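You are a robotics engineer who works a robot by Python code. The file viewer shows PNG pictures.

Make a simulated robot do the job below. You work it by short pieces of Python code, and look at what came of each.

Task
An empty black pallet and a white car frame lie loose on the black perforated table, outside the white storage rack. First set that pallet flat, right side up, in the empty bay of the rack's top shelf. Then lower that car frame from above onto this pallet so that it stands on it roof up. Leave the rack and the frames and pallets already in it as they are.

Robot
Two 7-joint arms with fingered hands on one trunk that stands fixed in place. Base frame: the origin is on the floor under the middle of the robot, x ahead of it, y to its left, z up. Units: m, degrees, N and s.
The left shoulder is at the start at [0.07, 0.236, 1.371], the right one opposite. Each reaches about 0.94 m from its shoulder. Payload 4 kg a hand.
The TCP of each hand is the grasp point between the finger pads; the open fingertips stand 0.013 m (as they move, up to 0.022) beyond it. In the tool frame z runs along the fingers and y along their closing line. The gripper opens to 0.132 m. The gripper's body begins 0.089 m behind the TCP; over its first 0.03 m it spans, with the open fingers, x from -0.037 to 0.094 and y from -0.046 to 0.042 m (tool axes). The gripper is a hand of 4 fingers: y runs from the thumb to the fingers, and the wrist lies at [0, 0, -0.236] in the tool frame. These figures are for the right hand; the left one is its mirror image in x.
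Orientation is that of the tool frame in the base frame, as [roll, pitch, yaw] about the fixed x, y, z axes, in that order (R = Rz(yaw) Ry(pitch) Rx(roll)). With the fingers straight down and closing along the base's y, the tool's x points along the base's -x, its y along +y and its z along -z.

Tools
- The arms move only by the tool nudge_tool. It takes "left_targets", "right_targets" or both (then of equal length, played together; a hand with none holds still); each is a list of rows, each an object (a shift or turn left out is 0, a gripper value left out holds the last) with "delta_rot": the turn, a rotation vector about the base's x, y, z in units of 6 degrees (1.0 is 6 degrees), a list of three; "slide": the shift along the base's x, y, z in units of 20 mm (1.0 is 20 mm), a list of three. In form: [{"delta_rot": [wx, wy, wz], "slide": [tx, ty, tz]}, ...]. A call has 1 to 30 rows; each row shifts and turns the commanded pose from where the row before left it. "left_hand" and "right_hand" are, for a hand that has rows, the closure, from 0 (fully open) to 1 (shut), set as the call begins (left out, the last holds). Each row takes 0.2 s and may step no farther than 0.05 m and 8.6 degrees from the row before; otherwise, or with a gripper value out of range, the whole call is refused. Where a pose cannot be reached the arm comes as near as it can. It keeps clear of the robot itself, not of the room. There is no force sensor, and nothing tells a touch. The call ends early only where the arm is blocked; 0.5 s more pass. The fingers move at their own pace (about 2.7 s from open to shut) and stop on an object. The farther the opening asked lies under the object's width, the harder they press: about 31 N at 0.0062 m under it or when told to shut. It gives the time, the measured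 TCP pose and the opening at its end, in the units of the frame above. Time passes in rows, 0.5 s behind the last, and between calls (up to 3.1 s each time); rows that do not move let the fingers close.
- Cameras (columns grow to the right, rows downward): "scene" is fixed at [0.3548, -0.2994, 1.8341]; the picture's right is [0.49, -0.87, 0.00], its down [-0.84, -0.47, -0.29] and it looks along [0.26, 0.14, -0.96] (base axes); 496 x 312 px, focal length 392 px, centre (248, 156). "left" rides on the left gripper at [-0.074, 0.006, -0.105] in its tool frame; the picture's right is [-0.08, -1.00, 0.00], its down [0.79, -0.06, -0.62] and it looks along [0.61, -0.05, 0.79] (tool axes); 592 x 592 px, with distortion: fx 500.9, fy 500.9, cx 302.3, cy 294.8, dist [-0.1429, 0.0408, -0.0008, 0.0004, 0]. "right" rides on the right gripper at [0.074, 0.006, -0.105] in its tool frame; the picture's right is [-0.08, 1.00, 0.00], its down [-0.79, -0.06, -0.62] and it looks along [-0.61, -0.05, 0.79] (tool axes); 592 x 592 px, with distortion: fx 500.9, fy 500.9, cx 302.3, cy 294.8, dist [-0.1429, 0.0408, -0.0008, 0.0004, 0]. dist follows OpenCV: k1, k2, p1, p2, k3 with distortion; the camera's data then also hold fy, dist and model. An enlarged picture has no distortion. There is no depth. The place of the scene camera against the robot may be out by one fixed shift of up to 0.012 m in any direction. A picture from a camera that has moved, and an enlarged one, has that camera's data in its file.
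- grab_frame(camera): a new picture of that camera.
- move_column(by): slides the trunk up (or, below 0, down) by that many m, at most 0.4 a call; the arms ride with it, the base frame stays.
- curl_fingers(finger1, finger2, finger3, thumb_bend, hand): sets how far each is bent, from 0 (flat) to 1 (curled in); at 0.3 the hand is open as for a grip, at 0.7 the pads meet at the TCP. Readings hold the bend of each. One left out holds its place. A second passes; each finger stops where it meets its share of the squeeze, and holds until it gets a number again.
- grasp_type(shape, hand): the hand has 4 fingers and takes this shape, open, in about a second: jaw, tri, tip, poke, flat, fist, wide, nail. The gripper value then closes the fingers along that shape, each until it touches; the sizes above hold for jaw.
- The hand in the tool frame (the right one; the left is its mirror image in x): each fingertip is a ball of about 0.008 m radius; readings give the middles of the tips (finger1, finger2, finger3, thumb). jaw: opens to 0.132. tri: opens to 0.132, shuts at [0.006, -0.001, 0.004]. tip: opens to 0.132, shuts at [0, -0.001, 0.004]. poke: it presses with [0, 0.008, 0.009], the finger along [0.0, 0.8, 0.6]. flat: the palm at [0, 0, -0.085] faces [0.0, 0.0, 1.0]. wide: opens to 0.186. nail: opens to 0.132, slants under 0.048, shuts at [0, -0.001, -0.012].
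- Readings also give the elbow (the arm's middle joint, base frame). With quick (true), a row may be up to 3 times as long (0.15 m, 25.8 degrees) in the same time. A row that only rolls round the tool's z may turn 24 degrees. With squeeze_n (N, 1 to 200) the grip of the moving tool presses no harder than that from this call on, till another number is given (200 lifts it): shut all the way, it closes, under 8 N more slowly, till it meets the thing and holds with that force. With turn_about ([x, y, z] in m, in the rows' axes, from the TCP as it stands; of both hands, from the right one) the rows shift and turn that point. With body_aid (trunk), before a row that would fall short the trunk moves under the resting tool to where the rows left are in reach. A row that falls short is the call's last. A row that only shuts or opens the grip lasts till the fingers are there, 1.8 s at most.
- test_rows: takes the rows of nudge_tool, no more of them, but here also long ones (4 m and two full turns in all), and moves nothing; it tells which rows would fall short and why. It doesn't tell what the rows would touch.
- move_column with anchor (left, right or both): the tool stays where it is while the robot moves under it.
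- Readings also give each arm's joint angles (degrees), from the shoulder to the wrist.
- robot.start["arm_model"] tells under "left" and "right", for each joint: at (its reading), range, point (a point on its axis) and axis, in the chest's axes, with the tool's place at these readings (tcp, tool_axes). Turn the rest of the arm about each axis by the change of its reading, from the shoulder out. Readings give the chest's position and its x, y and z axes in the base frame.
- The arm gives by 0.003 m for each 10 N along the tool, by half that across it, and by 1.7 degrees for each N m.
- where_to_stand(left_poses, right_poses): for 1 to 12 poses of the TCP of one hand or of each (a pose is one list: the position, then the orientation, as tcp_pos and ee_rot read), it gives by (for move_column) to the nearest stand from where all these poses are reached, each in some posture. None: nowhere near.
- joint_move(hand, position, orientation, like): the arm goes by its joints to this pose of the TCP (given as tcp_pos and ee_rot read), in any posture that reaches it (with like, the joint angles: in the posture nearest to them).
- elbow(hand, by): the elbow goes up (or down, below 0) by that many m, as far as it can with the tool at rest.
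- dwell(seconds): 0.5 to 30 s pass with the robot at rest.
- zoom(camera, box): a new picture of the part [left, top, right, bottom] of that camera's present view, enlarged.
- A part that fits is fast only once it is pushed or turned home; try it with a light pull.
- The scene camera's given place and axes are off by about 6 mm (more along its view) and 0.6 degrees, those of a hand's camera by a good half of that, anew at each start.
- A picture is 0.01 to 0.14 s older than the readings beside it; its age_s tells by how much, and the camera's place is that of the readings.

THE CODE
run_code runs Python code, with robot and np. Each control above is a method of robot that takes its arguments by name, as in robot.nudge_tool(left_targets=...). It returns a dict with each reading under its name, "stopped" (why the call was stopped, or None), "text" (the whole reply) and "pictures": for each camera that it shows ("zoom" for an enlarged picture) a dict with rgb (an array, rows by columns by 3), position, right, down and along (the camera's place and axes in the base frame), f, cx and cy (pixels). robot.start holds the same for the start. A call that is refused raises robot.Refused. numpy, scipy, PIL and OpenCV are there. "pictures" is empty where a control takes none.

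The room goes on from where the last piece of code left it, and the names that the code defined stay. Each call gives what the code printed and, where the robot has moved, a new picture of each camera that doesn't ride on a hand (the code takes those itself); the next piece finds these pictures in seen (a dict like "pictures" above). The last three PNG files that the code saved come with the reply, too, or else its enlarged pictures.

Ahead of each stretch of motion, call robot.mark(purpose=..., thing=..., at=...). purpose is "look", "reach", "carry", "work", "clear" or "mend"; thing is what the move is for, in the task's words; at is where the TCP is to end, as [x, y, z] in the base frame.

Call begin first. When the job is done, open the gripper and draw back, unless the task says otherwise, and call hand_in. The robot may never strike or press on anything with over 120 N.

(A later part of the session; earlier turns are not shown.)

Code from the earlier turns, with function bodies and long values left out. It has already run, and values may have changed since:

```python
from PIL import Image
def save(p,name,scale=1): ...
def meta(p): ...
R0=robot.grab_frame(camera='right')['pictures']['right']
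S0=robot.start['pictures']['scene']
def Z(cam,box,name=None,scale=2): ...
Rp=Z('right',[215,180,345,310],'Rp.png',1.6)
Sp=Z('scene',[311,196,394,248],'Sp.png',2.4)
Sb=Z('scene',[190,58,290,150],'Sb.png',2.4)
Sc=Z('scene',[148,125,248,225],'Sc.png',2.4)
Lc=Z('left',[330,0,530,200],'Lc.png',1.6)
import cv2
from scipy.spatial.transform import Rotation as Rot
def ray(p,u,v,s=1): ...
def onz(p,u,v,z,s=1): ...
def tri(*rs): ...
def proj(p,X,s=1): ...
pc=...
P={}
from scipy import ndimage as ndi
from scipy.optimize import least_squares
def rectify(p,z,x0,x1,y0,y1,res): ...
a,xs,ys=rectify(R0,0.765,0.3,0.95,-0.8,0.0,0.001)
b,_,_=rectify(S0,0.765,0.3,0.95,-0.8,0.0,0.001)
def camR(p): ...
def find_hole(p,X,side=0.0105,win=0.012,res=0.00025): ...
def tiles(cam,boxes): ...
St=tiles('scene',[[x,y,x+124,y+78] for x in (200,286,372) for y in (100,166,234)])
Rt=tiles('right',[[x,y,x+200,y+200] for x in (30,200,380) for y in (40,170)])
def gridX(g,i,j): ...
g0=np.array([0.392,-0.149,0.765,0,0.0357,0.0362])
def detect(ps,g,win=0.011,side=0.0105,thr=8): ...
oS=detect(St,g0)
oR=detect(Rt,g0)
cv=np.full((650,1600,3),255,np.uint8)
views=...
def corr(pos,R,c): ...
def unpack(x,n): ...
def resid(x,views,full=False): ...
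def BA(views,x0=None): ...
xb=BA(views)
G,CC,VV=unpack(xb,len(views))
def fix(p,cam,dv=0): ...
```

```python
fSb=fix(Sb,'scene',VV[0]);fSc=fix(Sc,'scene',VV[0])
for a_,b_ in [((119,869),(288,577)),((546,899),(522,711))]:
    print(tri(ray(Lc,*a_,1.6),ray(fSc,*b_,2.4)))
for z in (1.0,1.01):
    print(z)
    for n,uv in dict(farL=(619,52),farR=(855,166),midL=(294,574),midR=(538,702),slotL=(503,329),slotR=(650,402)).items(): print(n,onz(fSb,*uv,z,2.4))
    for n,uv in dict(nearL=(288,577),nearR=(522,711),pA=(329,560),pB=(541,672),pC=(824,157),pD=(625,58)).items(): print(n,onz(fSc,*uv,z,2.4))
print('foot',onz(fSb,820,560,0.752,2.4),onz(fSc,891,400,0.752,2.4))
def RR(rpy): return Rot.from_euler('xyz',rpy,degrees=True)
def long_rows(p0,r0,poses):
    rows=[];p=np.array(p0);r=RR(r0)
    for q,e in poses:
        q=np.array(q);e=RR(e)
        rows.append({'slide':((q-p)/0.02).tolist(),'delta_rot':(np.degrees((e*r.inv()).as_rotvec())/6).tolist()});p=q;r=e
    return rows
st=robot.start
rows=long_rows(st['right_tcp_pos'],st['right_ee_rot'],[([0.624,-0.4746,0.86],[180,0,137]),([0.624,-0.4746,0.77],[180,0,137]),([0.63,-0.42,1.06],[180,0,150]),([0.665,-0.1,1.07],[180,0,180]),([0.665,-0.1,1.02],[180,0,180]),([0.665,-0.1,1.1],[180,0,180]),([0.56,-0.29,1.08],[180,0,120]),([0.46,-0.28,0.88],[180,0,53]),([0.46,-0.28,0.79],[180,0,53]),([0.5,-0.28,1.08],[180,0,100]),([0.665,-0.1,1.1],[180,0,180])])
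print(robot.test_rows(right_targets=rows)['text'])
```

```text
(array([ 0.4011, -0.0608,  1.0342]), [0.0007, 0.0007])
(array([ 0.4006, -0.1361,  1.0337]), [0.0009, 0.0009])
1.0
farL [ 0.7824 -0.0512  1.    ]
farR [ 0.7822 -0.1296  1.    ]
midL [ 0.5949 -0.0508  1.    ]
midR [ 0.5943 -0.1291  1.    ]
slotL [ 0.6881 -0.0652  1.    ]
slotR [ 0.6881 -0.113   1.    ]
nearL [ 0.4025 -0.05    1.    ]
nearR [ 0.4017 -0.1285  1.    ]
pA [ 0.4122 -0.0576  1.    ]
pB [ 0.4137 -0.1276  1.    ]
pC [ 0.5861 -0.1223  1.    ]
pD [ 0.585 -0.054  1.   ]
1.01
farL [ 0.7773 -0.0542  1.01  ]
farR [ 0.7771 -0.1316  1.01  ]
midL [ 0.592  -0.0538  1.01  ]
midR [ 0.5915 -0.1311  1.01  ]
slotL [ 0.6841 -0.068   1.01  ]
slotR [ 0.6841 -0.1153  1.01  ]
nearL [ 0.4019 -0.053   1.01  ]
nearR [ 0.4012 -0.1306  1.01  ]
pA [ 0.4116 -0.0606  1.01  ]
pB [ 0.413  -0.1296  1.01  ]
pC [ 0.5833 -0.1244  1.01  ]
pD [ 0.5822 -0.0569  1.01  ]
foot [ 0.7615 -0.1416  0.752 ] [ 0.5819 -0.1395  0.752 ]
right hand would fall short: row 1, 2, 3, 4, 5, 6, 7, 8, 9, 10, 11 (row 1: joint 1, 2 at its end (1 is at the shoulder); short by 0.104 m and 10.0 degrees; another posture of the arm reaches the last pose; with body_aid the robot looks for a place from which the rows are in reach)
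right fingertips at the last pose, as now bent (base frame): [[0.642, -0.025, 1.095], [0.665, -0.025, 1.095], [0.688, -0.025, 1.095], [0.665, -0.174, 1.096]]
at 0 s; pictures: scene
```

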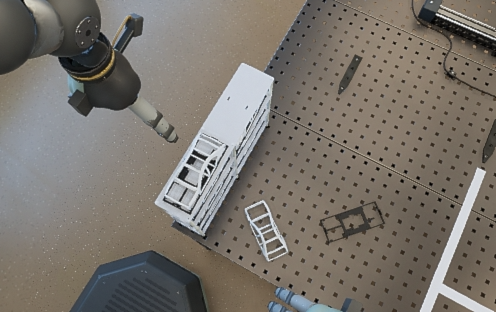

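```python
AM=robot.start['arm_model']
def fk(side,q,chest=np.array([0.0033,-0.0021,1.3698]),CA=np.array(robot.start['chest axes']).T):
    m=AM[side];R=np.eye(3);t=np.zeros(3);pts=[]
    for k in range(7):
        ax=np.array(m['axis'][k]);ax/=np.linalg.norm(ax);pt=np.array(m['point'][k])
        pts.append(R@pt+t)
        Rk=Rot.from_rotvec(ax*np.radians(q[k]-m['at'][k])).as_matrix()
        t=t+R@(pt-Rk@pt);R=R@Rk
    p=R@np.array(m['tcp'])+t;Rt_=R@np.array(m['tool_axes']).T
    return chest+CA@p,CA@Rt_,chest+np.array(pts)@CA.T
print(fk('right',st['right_joint angles']))
lo,hi=np.array(AM['right']['range']).T
def ik(p,rpy,q0,chest=np.array([0.0033,-0.0021,1.3698]),w=0.0005,side='right'):
    Rg=RR(rpy).as_matrix()
    def f(q):
        P_,R_,_=fk(side,q,chest)
        return np.r_[(P_-p)*10,Rot.from_matrix(R_@Rg.T).as_rotvec()*2,w*(q-q0)*0.1]
    s=least_squares(f,np.clip(q0,lo+1e-3,hi-1e-3),bounds=(lo,hi))
    return s.x,np.linalg.norm(s.fun[:6])
rng=np.random.default_rng(0)
keys={'pal':([0.624,-0.4746,0.77],[180,0,137]),'bay':([0.673,-0.099,1.05],[180,0,180]),'frm':([0.46,-0.28,0.79],[180,0,53]),'frm2':([0.46,-0.28,0.79],[180,0,233])}
for n,(p_,e_) in keys.items():
    sols=[]
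    for k in range(25):
        q,err=ik(np.array(p_),e_,rng.uniform(lo,hi))
        if err<0.003: sols.append(q)
    sols.sort(key=lambda q:q[2])
    print(n)
    for q in sols: print(np.round(q),'elbow',fk('right',q)[2][3])
```

```text
(array([ 0.3387, -0.4185,  1.205 ]), array([[-1.    ,  0.0015,  0.0032],
       [ 0.0014,  1.    , -0.0006],
       [-0.0032, -0.0006, -1.    ]]), array([[ 0.0697, -0.162 ,  1.3701],
       [ 0.0697, -0.2353,  1.37  ],
       [ 0.0613, -0.3253,  1.4219],
       [ 0.0726, -0.535 ,  1.5484],
       [ 0.3112, -0.3902,  1.5096],
       [ 0.3379, -0.4183,  1.4413],
       [ 0.3381, -0.4183,  1.3863]]))
pal
[ 51.  21.   6.  10. -19. -63. -50.] elbow [ 0.3398 -0.3656  1.1919]
[ 50.  21.   7.  13. -19. -64. -51.] elbow [ 0.336  -0.3649  1.1858]
[ 45.  17.  17.  22.   1. -70. -72.] elbow [ 0.3255 -0.3443  1.1595]
[ 47.  16.  19.  21.   9. -69. -80.] elbow [ 0.3309 -0.3393  1.1636]
[ 48.  15.  20.  18.  14. -67. -85.] elbow [ 0.3364 -0.3377  1.17  ]
[ 52.  16.  23.  12.  19. -63. -90.] elbow [ 0.348  -0.3411  1.1884]
[ 53.  16.  23.  10.  19. -62. -90.] elbow [ 0.3504 -0.3431  1.1933]
bay
[ 110.   -1. -147.   61.  -44.   44.   70.] elbow [ 0.4038 -0.2095  1.4667]
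[ 110.   -1. -147.   61.  -44.   44.   70.] elbow [ 0.4038 -0.2095  1.4667]
[ 101.    2. -124.   50.  -71.   30.   49.] elbow [ 0.4148 -0.2246  1.4192]
[ 101.    3. -123.   49.  -72.   29.   48.] elbow [ 0.4152 -0.2248  1.417 ]
[  94.    3. -104.   40.  -84.   13.   37.] elbow [ 0.418  -0.2235  1.3845]
[  94.    3. -104.   40.  -84.   13.   37.] elbow [ 0.418  -0.2235  1.3845]
[  94.    3. -104.   40.  -84.   13.   37.] elbow [ 0.418  -0.2236  1.3845]
[  94.    3. -104.   40.  -84.   13.   37.] elbow [ 0.418  -0.2236  1.3845]
frm
[  72.   44. -114.   91.  -53.  -13.  172.] elbow [ 0.3209 -0.4573  1.2738]
[  70.   45. -111.   91.  -55.  -15.  171.] elbow [ 0.3158 -0.4599  1.2669]
[ 55.  47. -88.  89. -65. -23. 163.] elbow [ 0.2833 -0.4675  1.2213]
[ 53.  47. -85.  88. -66. -23. 162.] elbow [ 0.2803 -0.4674  1.217 ]
[ 42.  45. -67.  87. -73. -31. 157.] elbow [ 0.2553 -0.4614  1.1801]
[  7.   7. -12.  88.  67. -98. -19.] elbow [ 0.1399 -0.2685  1.03  ]
[  4.   5.  -8.  91.  53. -97.  -8.] elbow [ 0.1255 -0.2619  1.0268]
[  0.   2.   2.  95.  16. -96.  19.] elbow [ 0.104  -0.2458  1.0231]
[  0.   1.   4.  95.  10. -96.  23.] elbow [ 0.1029 -0.2434  1.023 ]
[  0.  -0.   7.  95.  -2. -96.  32.] elbow [ 0.1026 -0.2382  1.0228]
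[  1.  -1.  11.  95. -16. -96.  42.] elbow [ 0.1055 -0.2328  1.0231]
[  1.  -2.  13.  95. -21. -96.  46.] elbow [ 0.1078 -0.2307  1.0234]
[  2.  -2.  14.  94. -28. -96.  50.] elbow [ 0.111  -0.2286  1.0238]
[  90.  -19.  147.   94.   33.   -3. -126.] elbow [ 0.4034 -0.1382  1.3412]
frm2
[  88.   34. -144.   93.  -35.   -4.    5.] elbow [ 0.3678 -0.413   1.3351]
[  76.   43. -121.   91.  -50.  -11.   -5.] elbow [ 0.3307 -0.4513  1.2871]
[  76.   43. -121.   91.  -50.  -11.   -6.] elbow [ 0.3305 -0.4514  1.2868]
[  65.   46. -104.   90.  -58.  -17.  -12.] elbow [ 0.3059 -0.4638  1.2533]
[  63.   46. -101.   90.  -59.  -18.  -13.] elbow [ 0.3014 -0.4651  1.247 ]
[ 54.  47. -86.  89. -65. -23. -17.] elbow [ 0.281  -0.4674  1.218 ]
[ 53.  47. -85.  88. -66. -23. -18.] elbow [ 0.2802 -0.4674  1.2168]
[ 51.  47. -82.  88. -67. -25. -18.] elbow [ 0.276  -0.4671  1.2108]
[ 45.  46. -72.  87. -71. -29. -22.] elbow [ 0.2626 -0.4642  1.191 ]
[ 34.  42. -54.  86. -78. -37. -27.] elbow [ 0.2382 -0.4508  1.1537]
[ 27.  38. -40.  84. -84. -45. -31.] elbow [ 0.2208 -0.4324  1.1252]
[   1.    3.   -2.   94.   31.  -96. -172.] elbow [ 0.1102 -0.2528  1.0241]
[ 86. -23. 140.  93.  38.  -6.  58.] elbow [ 0.3953 -0.1184  1.3259]
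[ 87. -22. 142.  93.  37.  -5.  57.] elbow [ 0.3969 -0.1218  1.3288]
[ 90. -19. 147.  94.  33.  -3.  54.] elbow [ 0.4034 -0.1381  1.3412]
at 0 s; pictures: none, as the robot has not moved
```

```python
ch0=np.array([0.0033,-0.0021,1.3698])
def sols_for(p_,e_,dz,n=14):
    out=[]
    for k in range(n):
        q,err=ik(np.array(p_),e_,rng.uniform(lo,hi),chest=ch0+[0,0,dz])
        if err<0.003: out.append(q)
    return out
def ikm(p,rpy,q0,chest,side='right'):
    Rg=RR(rpy).as_matrix();mid=(lo+hi)/2;hr=(hi-lo)/2
    def f(q):
        P_,R_,_=fk(side,q,chest)
        return np.r_[(P_-p)*100,Rot.from_matrix(R_@Rg.T).as_rotvec()*20,0.05*((q-mid)/hr)**3]
    s=least_squares(f,np.clip(q0,lo+1e-3,hi-1e-3),bounds=(lo,hi),max_nfev=60)
    return s.x,np.linalg.norm(s.fun[:6])
keys={'pal':([0.624,-0.4746,0.77],[180,0,137]),'bay':([0.673,-0.099,1.05],[180,0,180]),'bayhi':([0.673,-0.099,1.13],[180,0,180]),'frm':([0.46,-0.28,0.79],[180,0,53])}
import time
t=time.time()
for dz in (0,-0.05,-0.1,-0.15):
    print('dz',dz)
    for n,(p_,e_) in keys.items():
        for q0 in ([90,30,-110,70,-50,10,50 if n!='frm' else 160],[20,20,0,60,0,-80,0]):
            q,err=ikm(np.array(p_),e_,np.array(q0,float),ch0+[0,0,dz])
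            print(n,np.round(q),round(err,3),'margin',np.round(np.minimum(q-lo,hi-q).min()),fk('right',q,ch0+[0,0,dz])[2][3])
print(time.time()-t)
print(robot.where_to_stand(right_poses=[list(p)+list(e) for p,e in keys.values()])['text'])
```

```text
dz 0
pal [  64.   20. -147.   12.  -31.   47.   77.] 0.434 margin 0.0 [ 0.3551 -0.3408  1.1995]
pal [ 45.  17.  16.  22.  -2. -70. -68.] 0.0 margin 20.0 [ 0.3244 -0.3472  1.1596]
bay [ 101.    2. -124.   50.  -71.   30.   49.] 0.001 margin 13.0 [ 0.4148 -0.2245  1.4197]
bay [  48.   -9.   -9.   67.    0. -115.  -77.] 0.039 margin 0.0 [ 0.3433 -0.1736  1.1627]
bayhi [ 110.    1. -128.   52.  -72.   39.   49.] 0.002 margin 12.0 [ 0.4025 -0.2187  1.4732]
bayhi [  54.  -10.   -7.   65.    0. -115.  -77.] 3.92 margin 0.0 [ 0.3639 -0.1688  1.195 ]
frm [ 55.  47. -88.  89. -65. -23. 163.] 0.0 margin 9.0 [ 0.2837 -0.4675  1.2218]
frm [  1.   3.  -2.  94.  31. -96.   8.] 0.0 margin 19.0 [ 0.11   -0.2526  1.0241]
dz -0.05
pal [  73.   26. -132.   23.  -49.   35.   60.] 0.001 margin 15.0 [ 0.3708 -0.3673  1.2036]
pal [ 41.  21.  14.  36. -33. -79. -39.] 0.0 margin 34.0 [ 0.3037 -0.3663  1.097 ]
bay [ 107.    2. -125.   51.  -73.   34.   49.] 0.002 margin 11.0 [ 0.4086 -0.223   1.4018]
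bay [  51.  -10.   -8.   67.    0. -115.  -77.] 2.534 margin 0.0 [ 0.3551 -0.1708  1.1303]
bayhi [ 117.   -1. -136.   52.  -70.   49.   51.] 0.001 margin 11.0 [ 0.3886 -0.2068  1.4584]
bayhi [  90.  -19.  -25.    2.   83. -115. -154.] 1.904 margin 0.0 [ 0.3946 -0.1117  1.3488]
frm [ 63.  50. -92.  96. -69. -19. 170.] 0.0 margin 2.0 [ 0.2901 -0.4806  1.2063]
frm [   2.    6.   -3.  102.   26. -104.   15.] 0.0 margin 11.0 [ 0.1101 -0.2706  0.9754]
dz -0.1
pal [  78.   33. -118.   33.  -61.   21.   51.] 0.0 margin 23.0 [ 0.3657 -0.403   1.1931]
pal [ 40.  19.  21.  47. -39. -90. -36.] 0.001 margin 25.0 [ 0.3    -0.3585  1.0388]
bay [ 113.    0. -132.   52.  -71.   43.   50.] 0.001 margin 13.0 [ 0.3971 -0.2146  1.3885]
bay [  57.  -11.   -7.   63.    0. -115.  -77.] 4.788 margin 0.0 [ 0.3718 -0.1671  1.1098]
bayhi [ 124.   -4. -145.   52.  -64.   60.   54.] 0.0 margin 2.0 [ 0.3712 -0.191   1.4398]
bayhi [  95.  -18.  -22.    2.   70. -115. -142.] 2.785 margin 0.0 [ 0.3923 -0.1156  1.3271]
frm [ 55.  51. -71. 101. -84. -23. 172.] 0.005 margin 0.0 [ 0.2724 -0.4864  1.1377]
frm [   3.    7.   -3.  108.   20. -112.   20.] 0.0 margin 3.0 [ 0.1179 -0.2784  0.9273]
dz -0.15
pal [  84.   38. -115.   43.  -67.   17.   52.] 0.0 margin 17.0 [ 0.3567 -0.429   1.1777]
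pal [  39.   15.   26.   57.  -34. -100.  -43.] 0.0 margin 15.0 [ 0.3023 -0.34    0.9822]
bay [ 119.   -2. -138.   52.  -69.   53.   51.] 0.0 margin 9.0 [ 0.3831 -0.2006  1.3692]
bay [  92.  -19.  -24.    2.   77. -115. -149.] 2.301 margin 0.0 [ 0.3938 -0.1129  1.26  ]
bayhi [ 124.   -9. -147.   41.  -77.   67.   40.] 0.322 margin 0.0 [ 0.3677 -0.1661  1.3876]
bayhi [ 100.   -8.   22.    2.  -56. -115.  -24.] 3.293 margin 0.0 [ 0.4059 -0.2006  1.3063]
frm [ 63.  55. -76. 105. -84. -15. 172.] 1.367 margin 0.0 [ 0.2729 -0.5028  1.1261]
frm [   3.    0.    6.  116.    0. -115.   30.] 1.441 margin 0.0 [ 0.1187 -0.241   0.8748]
6.922257423400879
by: -0.1
at 0 s; pictures: scene
```

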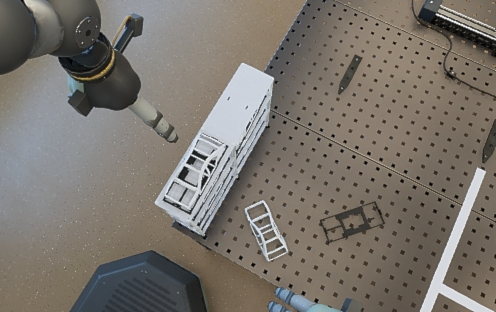

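```python
dz=-0.07
q,err=ikm(np.array([0.624,-0.4746,0.87]),[180,0,137],np.array([80,30,-115,45,-60,20,55.]),ch0+[0,0,dz]);print(q,err)
robot.mark(purpose='reach',thing='empty black pallet',at=[0.624,-0.4746,0.772])
r=robot.move_column(by=dz);print(r['text'])
r=robot.joint_move(hand='right',position=[0.624,-0.4746,0.87],orientation=[180,0,137],like=q.tolist());print(r['text'])
R1=robot.grab_frame(camera='right')['pictures']['right'];save(R1,'R1.png',1.6);print(meta(R1))
```

```text
[  87.3487   39.7113 -116.2701   45.8651  -67.7445   17.4981   53.0716] 0.00013205921626888072
time_s: 1.4
left_tcp_pos: [0.4842, -0.0141, 1.2028]
left_ee_rot: [179.9, -0.1, -180.0]
left_width: 0.1317
left_shape: jaw
left_bend: [0.3, 0.3, 0.3, 0.3]
left_fingertips: [[-0.0231, 0.0732, 0.0047], [-0.0001, 0.0738, 0.0058], [0.0234, 0.0738, 0.0047], [0.0003, -0.0758, 0.0038]]
left_joint angles: [142.7, 3.5, -121.7, 96.1, -56.4, 49.4, -87.5]
left_elbow: [0.2945, 0.2298, 1.569]
right_tcp_pos: [0.3431, -0.421, 1.1343]
right_ee_rot: [179.9, 0.0, 179.8]
right_width: 0.1319
right_shape: jaw
right_bend: [0.3, 0.3, 0.3, 0.3]
right_fingertips: [[0.0224, 0.0735, 0.0045], [-0.0005, 0.0738, 0.0058], [-0.0233, 0.0743, 0.0054], [-0.0007, -0.0749, 0.0041]]
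right_joint angles: [9.1, 120.3, 1.7, 131.8, -77.0, 29.5, 43.3]
right_elbow: [0.0711, -0.5364, 1.4794]
trunk travel left (down, up): [-0.78, 0.16]
chest position: [0.0036, -0.002, 1.3015]
chest axes: [[1.0, 0.0, -0.0023], [0.0, 1.0, 0.0016], [0.0023, -0.0016, 1.0]]
time_s: 6.2
left_tcp_pos: [0.4852, -0.0142, 1.2025]
left_ee_rot: [179.9, -0.1, -180.0]
left_width: 0.1317
left_shape: jaw
left_bend: [0.3, 0.3, 0.3, 0.3]
left_fingertips: [[-0.0231, 0.0732, 0.0047], [-0.0001, 0.0738, 0.0058], [0.0234, 0.0738, 0.0047], [0.0003, -0.0758, 0.0038]]
left_joint angles: [142.5, 3.7, -121.6, 96.5, -56.3, 49.0, -87.2]
left_elbow: [0.2951, 0.2322, 1.5722]
right_tcp_pos: [0.6232, -0.4754, 0.8696]
right_ee_rot: [179.9, -0.1, 136.8]
right_width: 0.1319
right_shape: jaw
right_bend: [0.3, 0.3, 0.3, 0.3]
right_fingertips: [[0.0224, 0.0735, 0.0045], [-0.0005, 0.0738, 0.0058], [-0.0233, 0.0743, 0.0054], [-0.0007, -0.0749, 0.0041]]
right_joint angles: [87.6, 41.2, -115.5, 48.5, -67.6, 16.3, 54.1]
right_elbow: [0.3503, -0.4459, 1.2787]
trunk travel left (down, up): [-0.78, 0.16]
chest position: [0.005, -0.003, 1.3027]
chest axes: [[1.0, 0.0, -0.0038], [0.0, 1.0, 0.0017], [0.0038, -0.0017, 1.0]]
{'position': array([ 0.5728, -0.419 ,  0.9746]), 'right': array([0.7387, 0.674 , 0.0015]), 'down': array([ 0.531 , -0.5833,  0.6147]), 'along': array([ 0.4152, -0.4533, -0.7888]), 'f': 500.9, 'cx': 302.3, 'cy': 294.8, 'fy': 500.9, 'dist': array([-0.1429,  0.0408, -0.0008,  0.0004,  0.    ]), 'model': 'radial', 'age_s': 0.023, 'rgb': (592, 592, 3)}
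at 6 s; pictures: scene, R1.png
```

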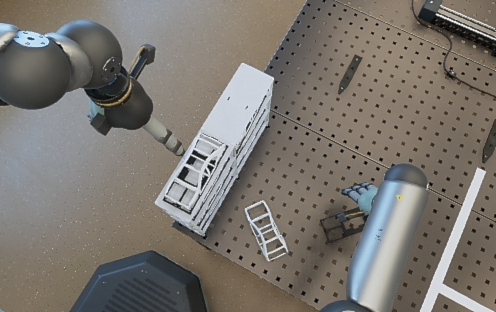

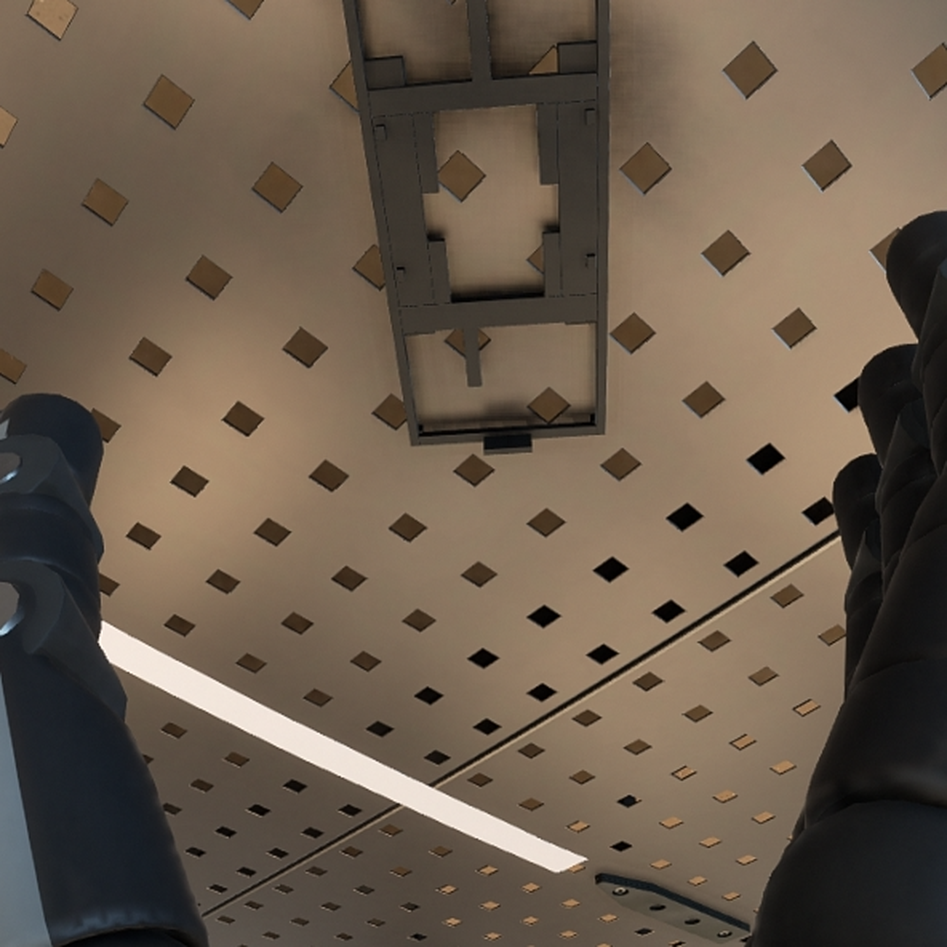

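```python
import warnings;warnings.filterwarnings('ignore')
def detect2(ps,g,cam,win=0.008,side=0.0107,thr=8,irange=range(12),jrange=range(16)):
    out=[]
    for p in ps:
        pf=fix(p,cam)
        for i in irange:
            for j in jrange:
                r=find_hole(pf,gridX(g,i,j),win=win,side=side)
                if r is None or not r[1]>thr: continue
                d=camR(pf).T@(r[0]-pf['position'])
                out.append((i,j,d[0]/d[2],d[1]/d[2],r[1],r[0][0],r[0][1]))
    return np.array(out)
def addview(p,ps,**k):
    global xb,G,CC,VV
    o=detect2(ps,G,'right',**k);print('holes',len(o))
    views.append(dict(cam='right',pos=np.array(p['position']),R=camR(p),obs=o))
    xb=BA(views,xb);G,CC,VV=unpack(xb,len(views))
R1t=tiles('right',[[x,y,x+280,y+280] for x in (10,300) for y in (10,220)])
addview(R1,R1t)
R1p=Z('right',[170,0,460,290],'R1p.png',1.6)
L1=robot.grab_frame(camera='left')['pictures']['left'];save(L1,'L1.png',1.6)
```

```text
holes 58
grid [ 0.3965 -0.1408  0.7504 -0.0001  0.0366  0.0372] sd [0.0024 0.0014 0.0025 0.0036 0.0001 0.0001]
scene [ 0.001  -0.0023  0.0074] [ 0.4547 -0.0208  0.4094]
right [0.0001 0.0014 0.    ] [ 0.0226  0.1466 -0.285 ]
220 med err mm 0.045 [ 0.0032 -0.0074  0.0242] [ 0.0182 -0.0008  0.0164]
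238 med err mm 0.052 [ 0.0503  0.0154 -0.0263] [-0.0449  0.0329 -0.0466]
58 med err mm 0.094 [-0.0467  0.0195  0.0264] [ 0.0473 -0.0166  0.0149]
at 6 s; pictures: R1p.png, L1.png
```

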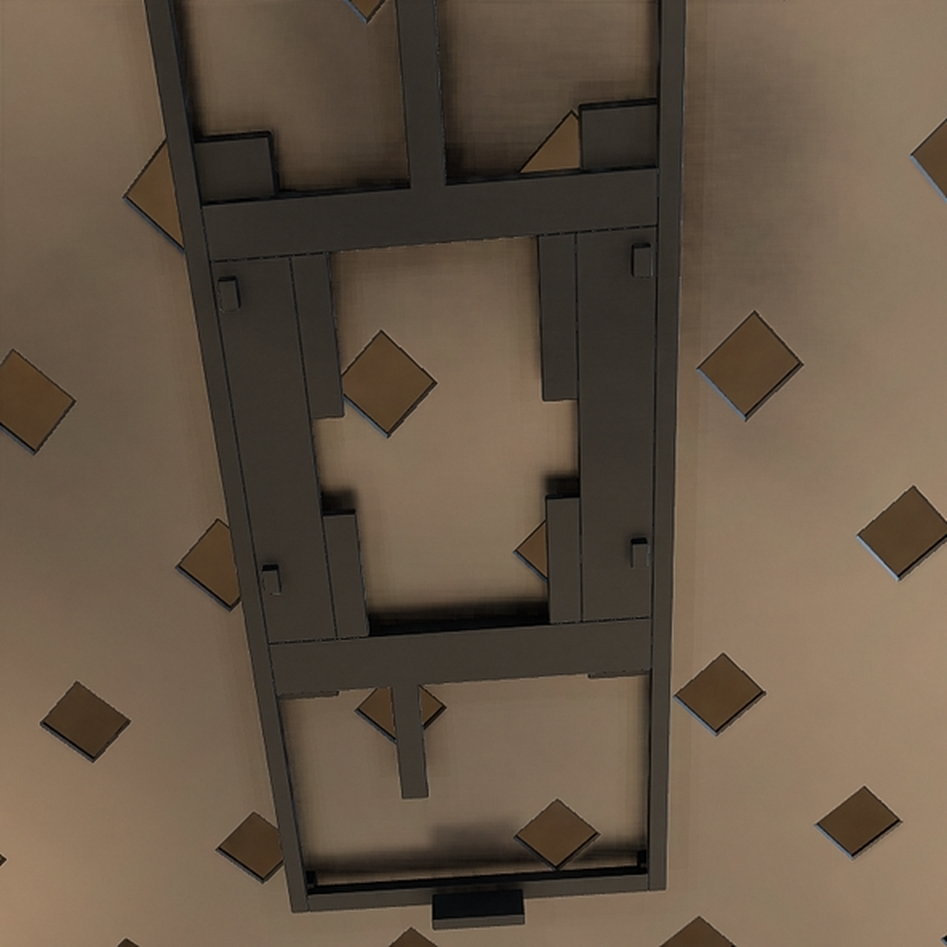

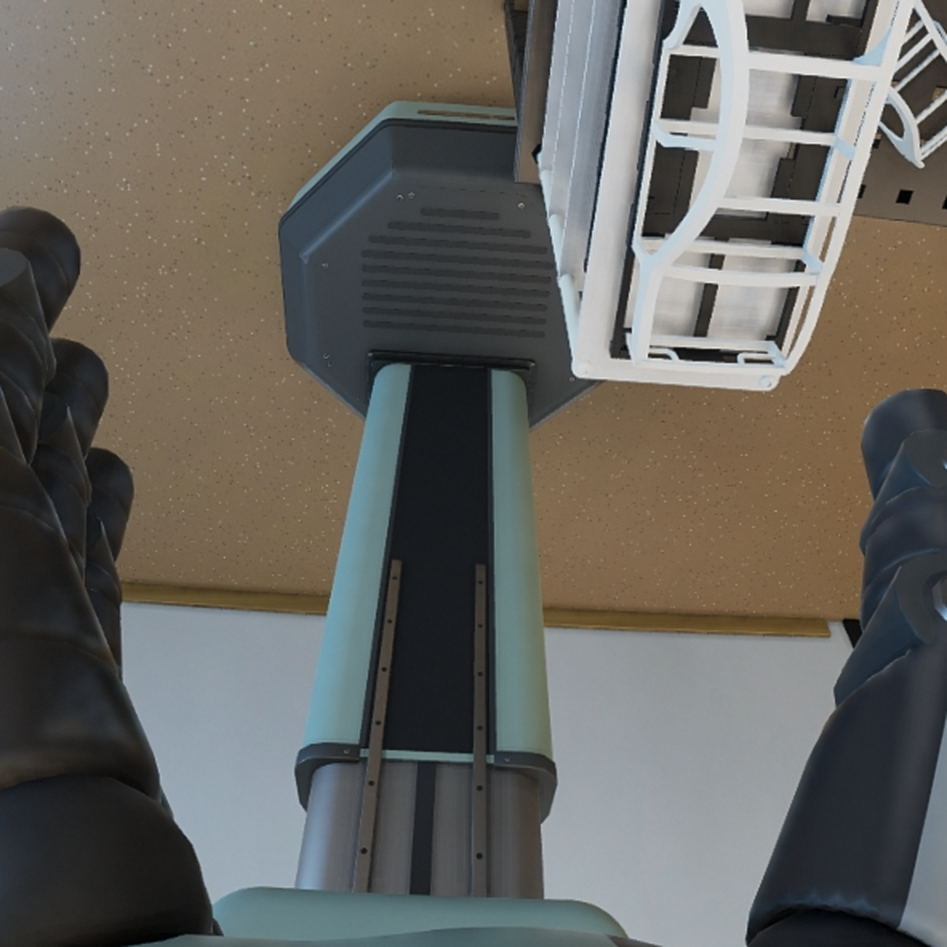

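```python
fRp=fix(Rp,'right',VV[1]);fSp=fix(Sp,'scene',VV[0]);fR1p=fix(R1p,'right',VV[2])
pc3={'C':((336,897),(925,77),(666,889)),'D':((58,728),(1064,397),(291,912)),
'pin1':((403,381),(552,545),(228,295)),'pin2':((648,546),(441,267),(641,262)),'pin3':((511,688),(638,200),(639,556)),'pin4':((269,534),(753,476),(271,582)),
'stub':((226,719),(909,317),(415,798)),'tabL':((164,815),(1023,269),(433,929)),'tabR':((233,858),(989,190),(524,923)),
'winFL':((478,403),(506,484),(329,253)),'blk':((500,322),(444,544),(271,135))}
for k,(a_,b_,c_) in pc3.items():
    P[k],e=tri(ray(fRp,*a_,1.6),ray(fSp,*b_,2.4),ray(fR1p,*c_,1.6));print(k,P[k],e)
for k in 'AB': print(k,onz(fRp,*pc[k][0],0.7565,1.6),onz(fSp,*pc[k][1],0.7565,2.4))
def tips_world(r,side='right'):
    return np.array(r[side+'_tcp_pos'])+RR(r[side+'_ee_rot']).apply(np.array(r[side+'_fingertips']))
im=cv2.resize(np.asarray(R1['rgb']).astype(np.uint8),None,fx=1.6,fy=1.6,interpolation=cv2.INTER_CUBIC)
im=np.clip(255*(im/255.)**0.6,0,255).astype(np.uint8)
f1=fix(R1,'right',VV[2])
def drawballs(im,p,T,s,rad=0.008):
    for t in T:
        d=t-p['position'];d/=np.linalg.norm(d);u=np.cross(d,[0,0,1.]);u/=np.linalg.norm(u);v=np.cross(d,u)
        c=proj(p,[t+rad*(np.cos(a)*u+np.sin(a)*v) for a in np.linspace(0,2*np.pi,40)],s)
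        cv2.polylines(im,[np.round(c*16).astype(np.int32)],True,(255,0,0),1,cv2.LINE_AA,4)
drawballs(im,f1,tips_world(r),1.6)
Image.fromarray(im).save('ov.png')
```

```text
C [ 0.7078 -0.5057  0.7566] [0.0, 0.0004, 0.0004]
D [ 0.6633 -0.5532  0.7566] [0.0002, 0.0002, 0.0002]
pin1 [ 0.5914 -0.4792  0.7583] [0.0001, 0.0001, 0.0001]
pin2 [ 0.6288 -0.4389  0.7588] [0.0001, 0.0002, 0.0001]
pin3 [ 0.6586 -0.4667  0.7587] [0.0002, 0.0002, 0.0001]
pin4 [ 0.6212 -0.507   0.7586] [0.0001, 0.0002, 0.0001]
stub [ 0.6634 -0.5213  0.7565] [0.0002, 0.0002, 0.0001]
tabL [ 0.6802 -0.5351  0.7637] [0.0005, 0.0003, 0.0003]
tabR [ 0.6906 -0.5233  0.7645] [0.0004, 0.0003, 0.0001]
winFL [ 0.5981 -0.4669  0.756 ] [0.0001, 0.0005, 0.0004]
blk [ 0.5834 -0.4617  0.7535] [0.0003, 0.0008, 0.0006]
A [ 0.5432 -0.4408  0.7565] [ 0.5425 -0.4407  0.7565]
B [ 0.5869 -0.3932  0.7565] [ 0.5873 -0.3939  0.7565]
at 6 s; pictures: ov.png
```

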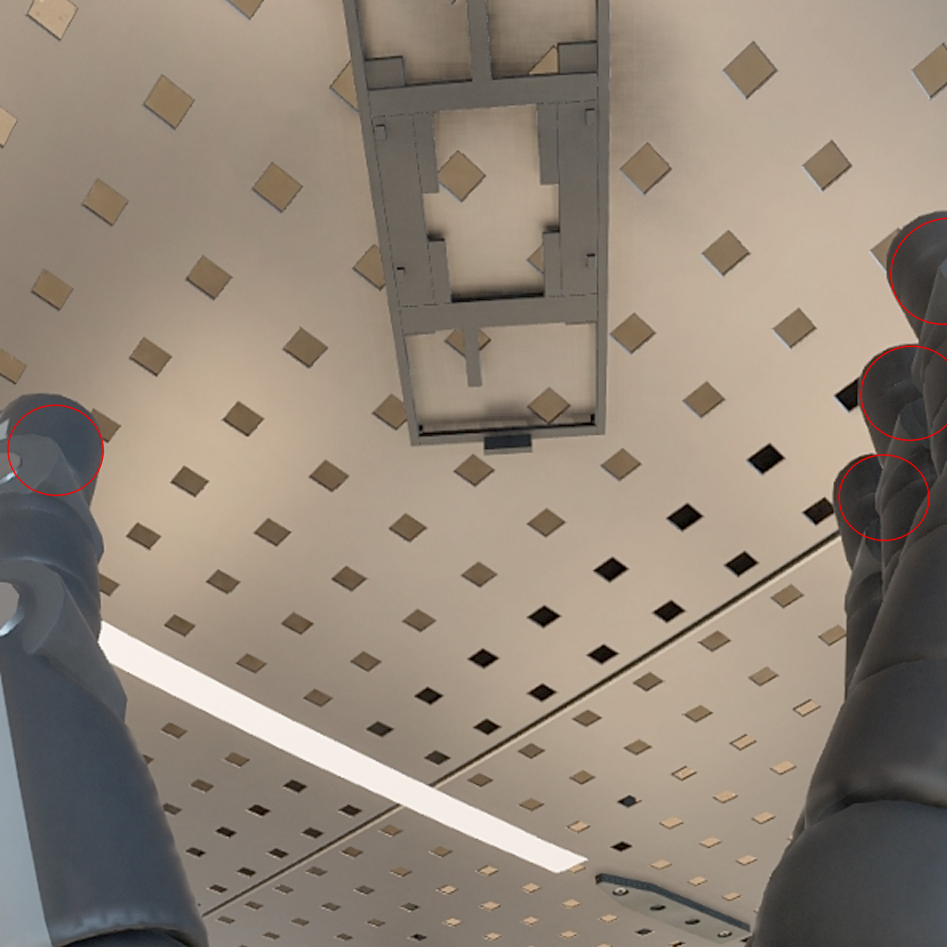

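```python
last=r
def cur(side='right'): return np.array(last[side+'_tcp_pos']),RR(last[side+'_ee_rot'])
def ease(n):
    t=np.linspace(0,1,n+1);return 0.5*(3*t**2-2*t**3)+0.5*(0.5-0.5*np.cos(np.pi*t)) if n>2 else t
def rows_from(ps,Rs):
    rows=[]
    for k in range(1,len(ps)):
        rows.append({'slide':((ps[k]-ps[k-1])/0.02).tolist(),'delta_rot':(np.degrees((Rs[k]*Rs[k-1].inv()).as_rotvec())/6).tolist()})
    return rows
def line_rows(p1,rpy1,n,side='right'):
    p0,r0=cur(side);s=ease(n)
    dv=np.zeros(3) if rpy1 is None else (RR(rpy1)*r0.inv()).as_rotvec()
    return rows_from([p0+(np.array(p1)-p0)*t for t in s],[Rot.from_rotvec(dv*t)*r0 for t in s])
def show(r,side='right'):
    print('t',r['time_s'],'stopped',r['stopped'])
    for k in ('tcp_pos','ee_rot','width','bend','fingertips','joint angles'): print(' ',k,r[side+'_'+k])
    print('  chest',r['chest position'],'left',r['left_tcp_pos'])
def go(rows,**k):
    global last
    last=robot.nudge_tool(right_targets=rows,**k);show(last);return last
def grab(name=None,s=1.6):
    p=robot.grab_frame(camera='right')['pictures']['right']
    if name: save(p,name,s)
    return p
go(line_rows([0.6253,-0.4733,0.795],[180,0,137.03],6),right_hand=0.40)
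R2=grab('R2.png')
print(tips_world(last))
```

```text
t 7.9 stopped None
  tcp_pos [0.6233, -0.4717, 0.7957]
  ee_rot [-179.9, -0.2, 137.4]
  width 0.081
  bend [0.46, 0.46, 0.46, 0.45]
  fingertips [[0.0235, 0.0473, 0.0053], [0.0006, 0.047, 0.0048], [-0.023, 0.0464, 0.0051], [0.0002, -0.053, 0.0049]]
  joint angles [78.1, 34.5, -116.6, 36.2, -60.9, 19.6, 51.9]
  chest [0.0054, -0.0027, 1.3027] left [0.4855, -0.014, 1.2023]
[[ 0.638  -0.421   0.7904]
 [ 0.6547 -0.4367  0.7908]
 [ 0.6716 -0.4531  0.7904]
 [ 0.5873 -0.5106  0.7909]]
at 8 s; pictures: scene, R2.png
```

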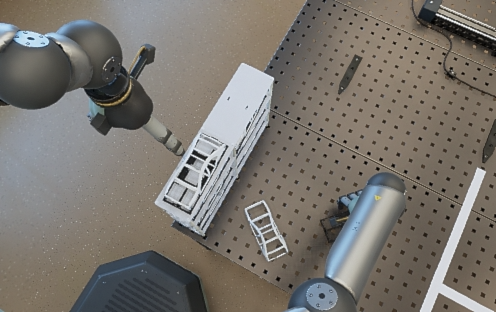

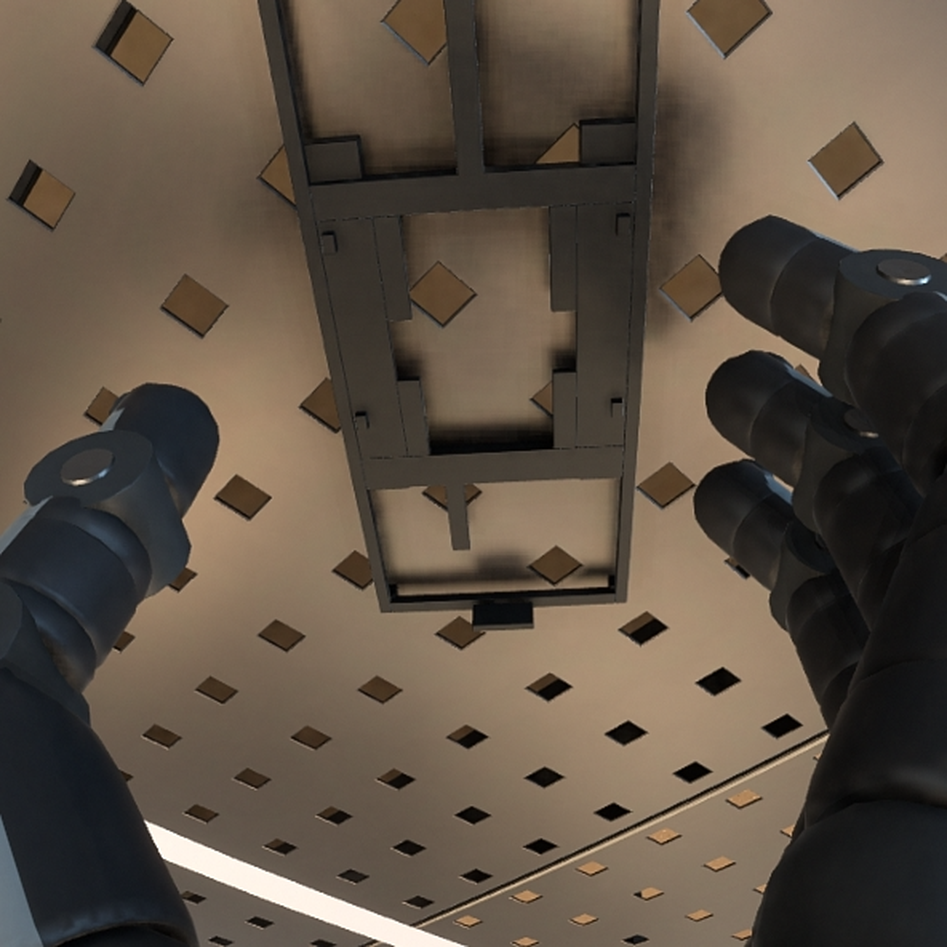

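```python
R2=grab()
print(meta(R2))
R2t=tiles('right',[[x,y,x+330,y+330] for x in (0,260) for y in (0,200)])
addview(R2,R2t)
def tcp_from_cam(p):
    # nominal mount from the first view
    return p['position']+camR(p)@tC, Rot.from_matrix(camR(p)@RC)
RC=camR(R0).T@RR(st['right_ee_rot']).as_matrix();tC=camR(R0).T@(np.array(st['right_tcp_pos'])-R0['position'])
print(tC)
for p in (R1,R2):
    a_,b_=tcp_from_cam(p);print(a_,b_.as_euler('xyz',degrees=True))
f2=fix(R2,'right',VV[3])
def big(p,s=1.6,gam=0.7):
    im=cv2.resize(np.asarray(p['rgb']).astype(np.uint8),None,fx=s,fy=s,interpolation=cv2.INTER_CUBIC)
    return np.clip(255*(im/255.)**gam,0,255).astype(np.uint8)
im=big(R2)
drawballs(im,f2,tips_world(last),1.6)
for k in ('C','D','pin1','pin2','pin3','pin4'):
    u=proj(f2,P[k],1.6)[0];cv2.circle(im,(int(u[0]),int(u[1])),3,(0,255,0),1)
Image.fromarray(im).save('ov.png')
```

```text
{'position': array([ 0.5731, -0.4164,  0.9006]), 'right': array([ 0.7312,  0.6821, -0.0024]), 'down': array([ 0.5396, -0.5763,  0.6138]), 'along': array([ 0.4173, -0.4501, -0.7895]), 'f': 500.9, 'cx': 302.3, 'cy': 294.8, 'fy': 500.9, 'dist': array([-0.1429,  0.0408, -0.0008,  0.0004,  0.    ]), 'model': 'radial', 'age_s': 0.042, 'rgb': (592, 592, 3)}
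holes 50
grid [ 0.3963 -0.1408  0.7504 -0.0001  0.0366  0.0372] sd [0.0024 0.0012 0.0024 0.0036 0.0001 0.0001]
scene [ 0.001  -0.0022  0.0073] [ 0.4554 -0.0214  0.4073]
right [ 0.0001  0.0013 -0.0001] [ 0.0031  0.1157 -0.2828]
220 med err mm 0.045 [ 0.0032 -0.007   0.024 ] [ 0.0182 -0.0009  0.0163]
238 med err mm 0.052 [ 0.045   0.0156 -0.0253] [-0.0263  0.0639 -0.0509]
58 med err mm 0.094 [-0.0509  0.0462  0.0924] [0.0616 0.0062 0.0096]
50 med err mm 0.109 [ 0.0085 -0.0295 -0.0687] [-0.0351 -0.0572  0.0099]
[ 0.     -0.0038  0.1255]
[ 0.6229 -0.4736  0.8733] [179.8706   0.0038 136.7996]
[ 0.6235 -0.4707  0.7992] [-179.9127   -0.079   137.4312]
at 8 s; pictures: ov.png
```

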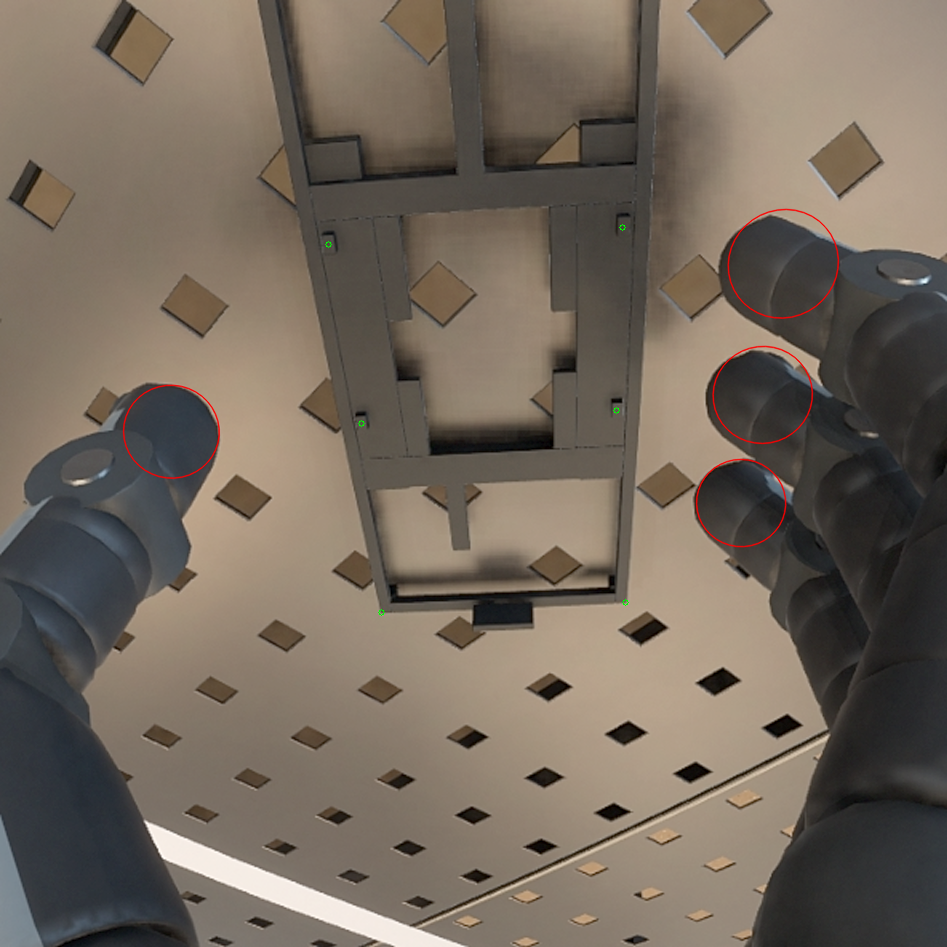

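```python
go(line_rows([0.6272,-0.4713,0.7655],[180,0,137.03],5))
R3=grab('R3.png')
print(tips_world(last));print(meta(R3))
```

```text
t 10.1 stopped None
  tcp_pos [0.6308, -0.472, 0.7674]
  ee_rot [-179.9, 0.2, 136.8]
  width 0.0791
  bend [0.46, 0.46, 0.46, 0.46]
  fingertips [[0.0235, 0.0473, 0.0053], [0.0006, 0.047, 0.0048], [-0.023, 0.0464, 0.0051], [0.0003, -0.05, 0.004]]
  joint angles [73.7, 27.6, -122.6, 24.1, -56.5, 27.6, 52.7]
  chest [0.006, -0.0026, 1.3022] left [0.4852, -0.0142, 1.2024]
[[ 0.6461 -0.4215  0.7619]
 [ 0.6625 -0.4373  0.7625]
 [ 0.6793 -0.4539  0.7623]
 [ 0.5964 -0.5083  0.7635]]
{'position': array([ 0.5799, -0.4162,  0.8711]), 'right': array([ 0.7388,  0.6739, -0.0003]), 'down': array([ 0.5294, -0.5802,  0.619 ]), 'along': array([ 0.4169, -0.4575, -0.7855]), 'f': 500.9, 'cx': 302.3, 'cy': 294.8, 'fy': 500.9, 'dist': array([-0.1429,  0.0408, -0.0008,  0.0004,  0.    ]), 'model': 'radial', 'age_s': 0.039, 'rgb': (592, 592, 3)}
at 10 s; pictures: scene, R3.png
```

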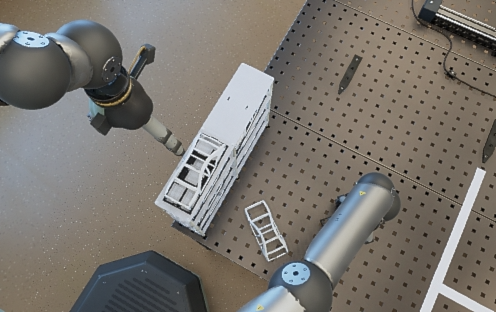

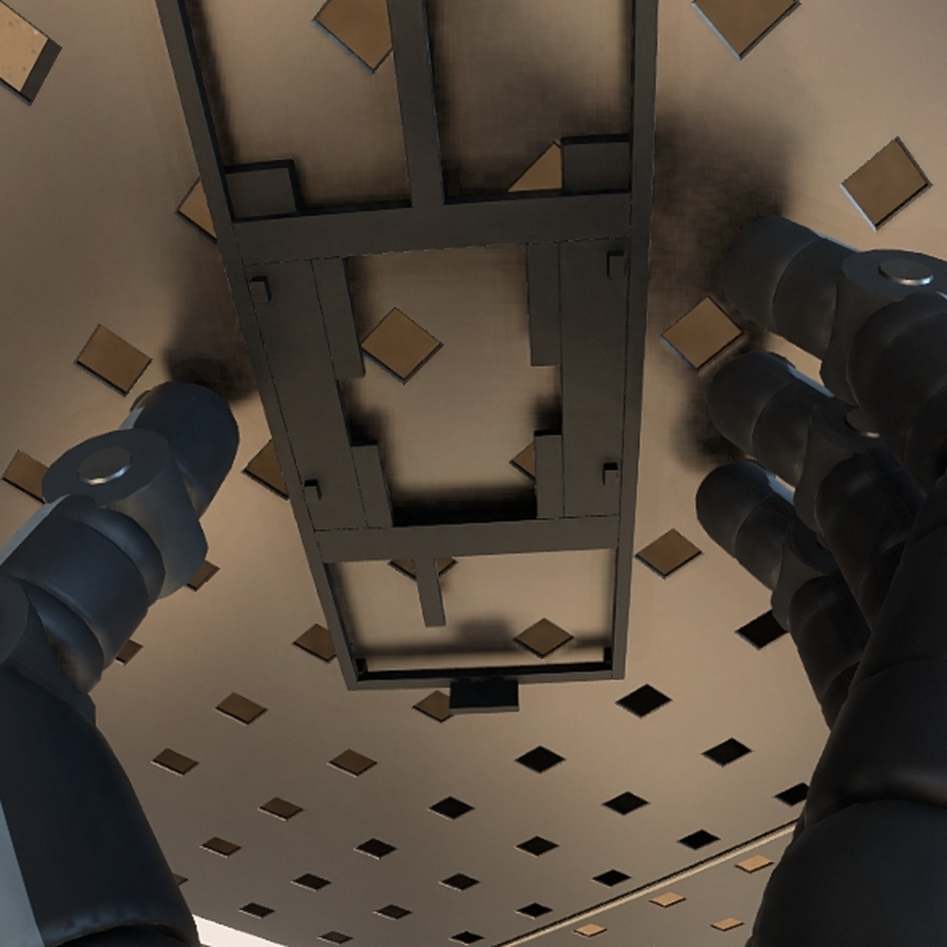

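```python
R3t=tiles('right',[[x,y,x+330,y+330] for x in (0,260) for y in (0,200)])
addview(R3,R3t)
# nominal mount from the text
tCn=np.array([0.074,0.006,-0.105])
def tool_of(p,dv=np.zeros(6)):
    pos,R=corr(np.array(p['position']),camR(p),dv)
    Rt_=R@RC
    return pos-Rt_@tCn,Rot.from_matrix(Rt_)
RC=Rot.from_matrix([camR(p).T@RR(e).as_matrix() for p,e in ((R0,st['right_ee_rot']),(R1,[179.9,-0.1,136.8]),(R2,[-179.9,-0.2,137.4]),(R3,[-179.9,0.2,136.8]))]).mean().as_matrix()
for p,dv in zip((R0,R1,R2,R3),VV[1:]):
    a_,b_=tool_of(p);c_,d_=tool_of(p,dv);print(a_,b_.as_euler('xyz',degrees=True),c_,d_.as_euler('xyz',degrees=True))
```

```text
holes 31
grid [ 0.3965 -0.141   0.7505 -0.0012  0.0366  0.0372] sd [0.0024 0.0011 0.0024 0.0036 0.0001 0.0001]
scene [ 0.0011 -0.0021  0.0072] [ 0.455  -0.0038  0.4639]
right [ 0.      0.0012 -0.0003] [-0.0016  0.0754 -0.2676]
220 med err mm 0.045 [ 0.0035 -0.0068  0.0235] [ 0.0182 -0.0002  0.0186]
238 med err mm 0.052 [ 0.0425  0.0151 -0.0279] [-0.0216  0.0658 -0.0178]
58 med err mm 0.087 [-0.2526  0.2499  0.3076] [ 0.0537 -0.0149  0.0365]
50 med err mm 0.102 [-0.2185  0.1899  0.1162] [-0.0381 -0.0782  0.0386]
31 med err mm 0.138 [ 0.4289 -0.4244 -0.4028] [ 0.0058  0.0357 -0.087 ]
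[ 0.3405 -0.4207  1.201 ] [179.9362   0.0174 179.8953] [ 0.3406 -0.4205  1.2011] [179.8972   0.0421 179.9498]
[ 0.6226 -0.4738  0.8695] [179.9067  -0.0788 136.795 ] [ 0.6226 -0.4742  0.8693] [179.892   -0.1316 136.7572]
[ 0.6232 -0.4708  0.7954] [-179.8765   -0.1616  137.4263] [ 0.6231 -0.4713  0.7955] [-179.8356   -0.1263  137.3478]
[ 0.63   -0.4716  0.7664] [-179.9666    0.2229  136.7836] [ 0.6299 -0.4708  0.7664] [-179.9413    0.2151  136.8741]
at 10 s; pictures: 054_zoom.png, 055_zoom.png, 056_zoom.png
```

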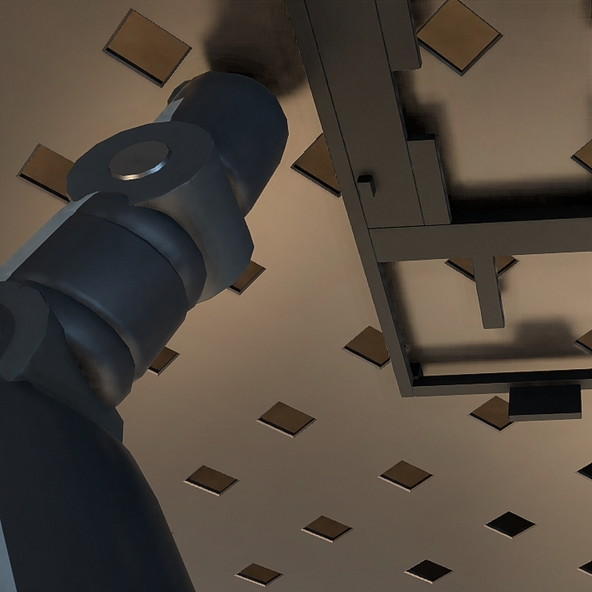

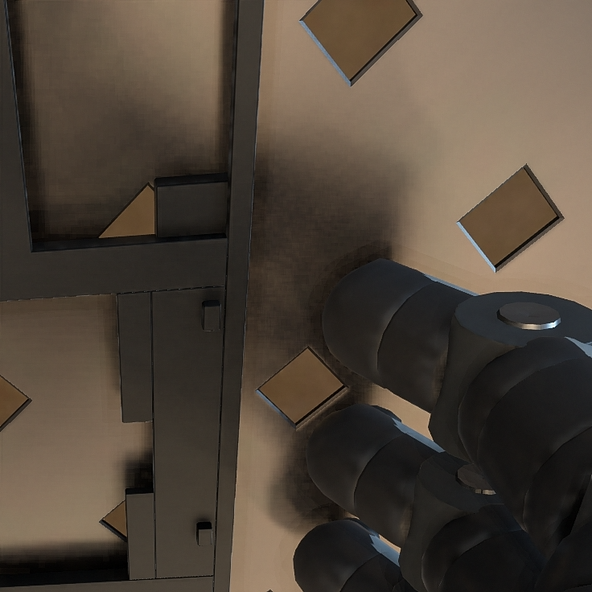

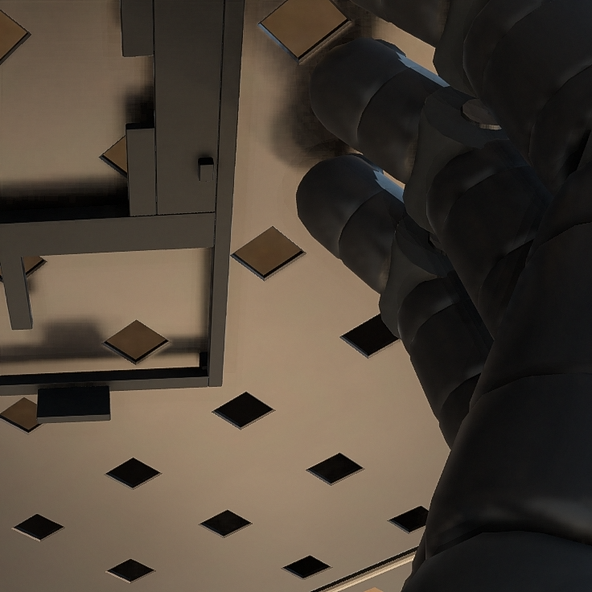

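```python
def shift_rows(d,n,rot=(0,0,0)):
    s=np.diff(ease(n));return [{'slide':(np.array(d)*k/0.02).tolist(),'delta_rot':(np.array(rot)*k/6).tolist()} for k in s]
go(shift_rows([-0.0038,-0.0013,-0.003],2))
print(tool_of(grab())[0])
go([{'slide':[0,0,0]}],right_hand=1.0,squeeze_n=12)
R4=grab('R4.png');print(tool_of(R4)[0]);print(tips_world(last))
```

```text
t 10.9 stopped None
  tcp_pos [0.6281, -0.4731, 0.7636]
  ee_rot [179.7, 0.2, 136.8]
  width 0.0798
  bend [0.45, 0.46, 0.46, 0.46]
  fingertips [[0.0227, 0.0487, 0.0049], [-0.0006, 0.0479, 0.0056], [-0.0228, 0.0481, 0.0043], [0.0003, -0.05, 0.004]]
  joint angles [73.5, 28.7, -121.2, 25.6, -56.4, 26.3, 52.4]
  chest [0.0056, -0.0022, 1.3023] left [0.4852, -0.0139, 1.2024]
[ 0.6264 -0.4727  0.7631]
t 11.8 stopped None
  tcp_pos [0.6281, -0.4732, 0.7636]
  ee_rot [179.7, 0.2, 136.8]
  width 0.0677
  bend [0.5, 0.51, 0.51, 0.49]
  fingertips [[0.0231, 0.041, 0.0054], [0.0004, 0.0406, 0.005], [-0.0235, 0.0395, 0.0048], [0.0001, -0.0453, 0.0039]]
  joint angles [73.5, 28.8, -121.2, 25.6, -56.3, 26.3, 52.4]
  chest [0.0056, -0.0021, 1.3022] left [0.4851, -0.0139, 1.2024]
[ 0.6265 -0.4727  0.7633]
[[ 0.6394 -0.4275  0.7583]
 [ 0.6556 -0.4433  0.7588]
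 [ 0.6723 -0.4605  0.7591]
 [ 0.597  -0.5061  0.7595]]
at 12 s; pictures: scene, R4.png
```

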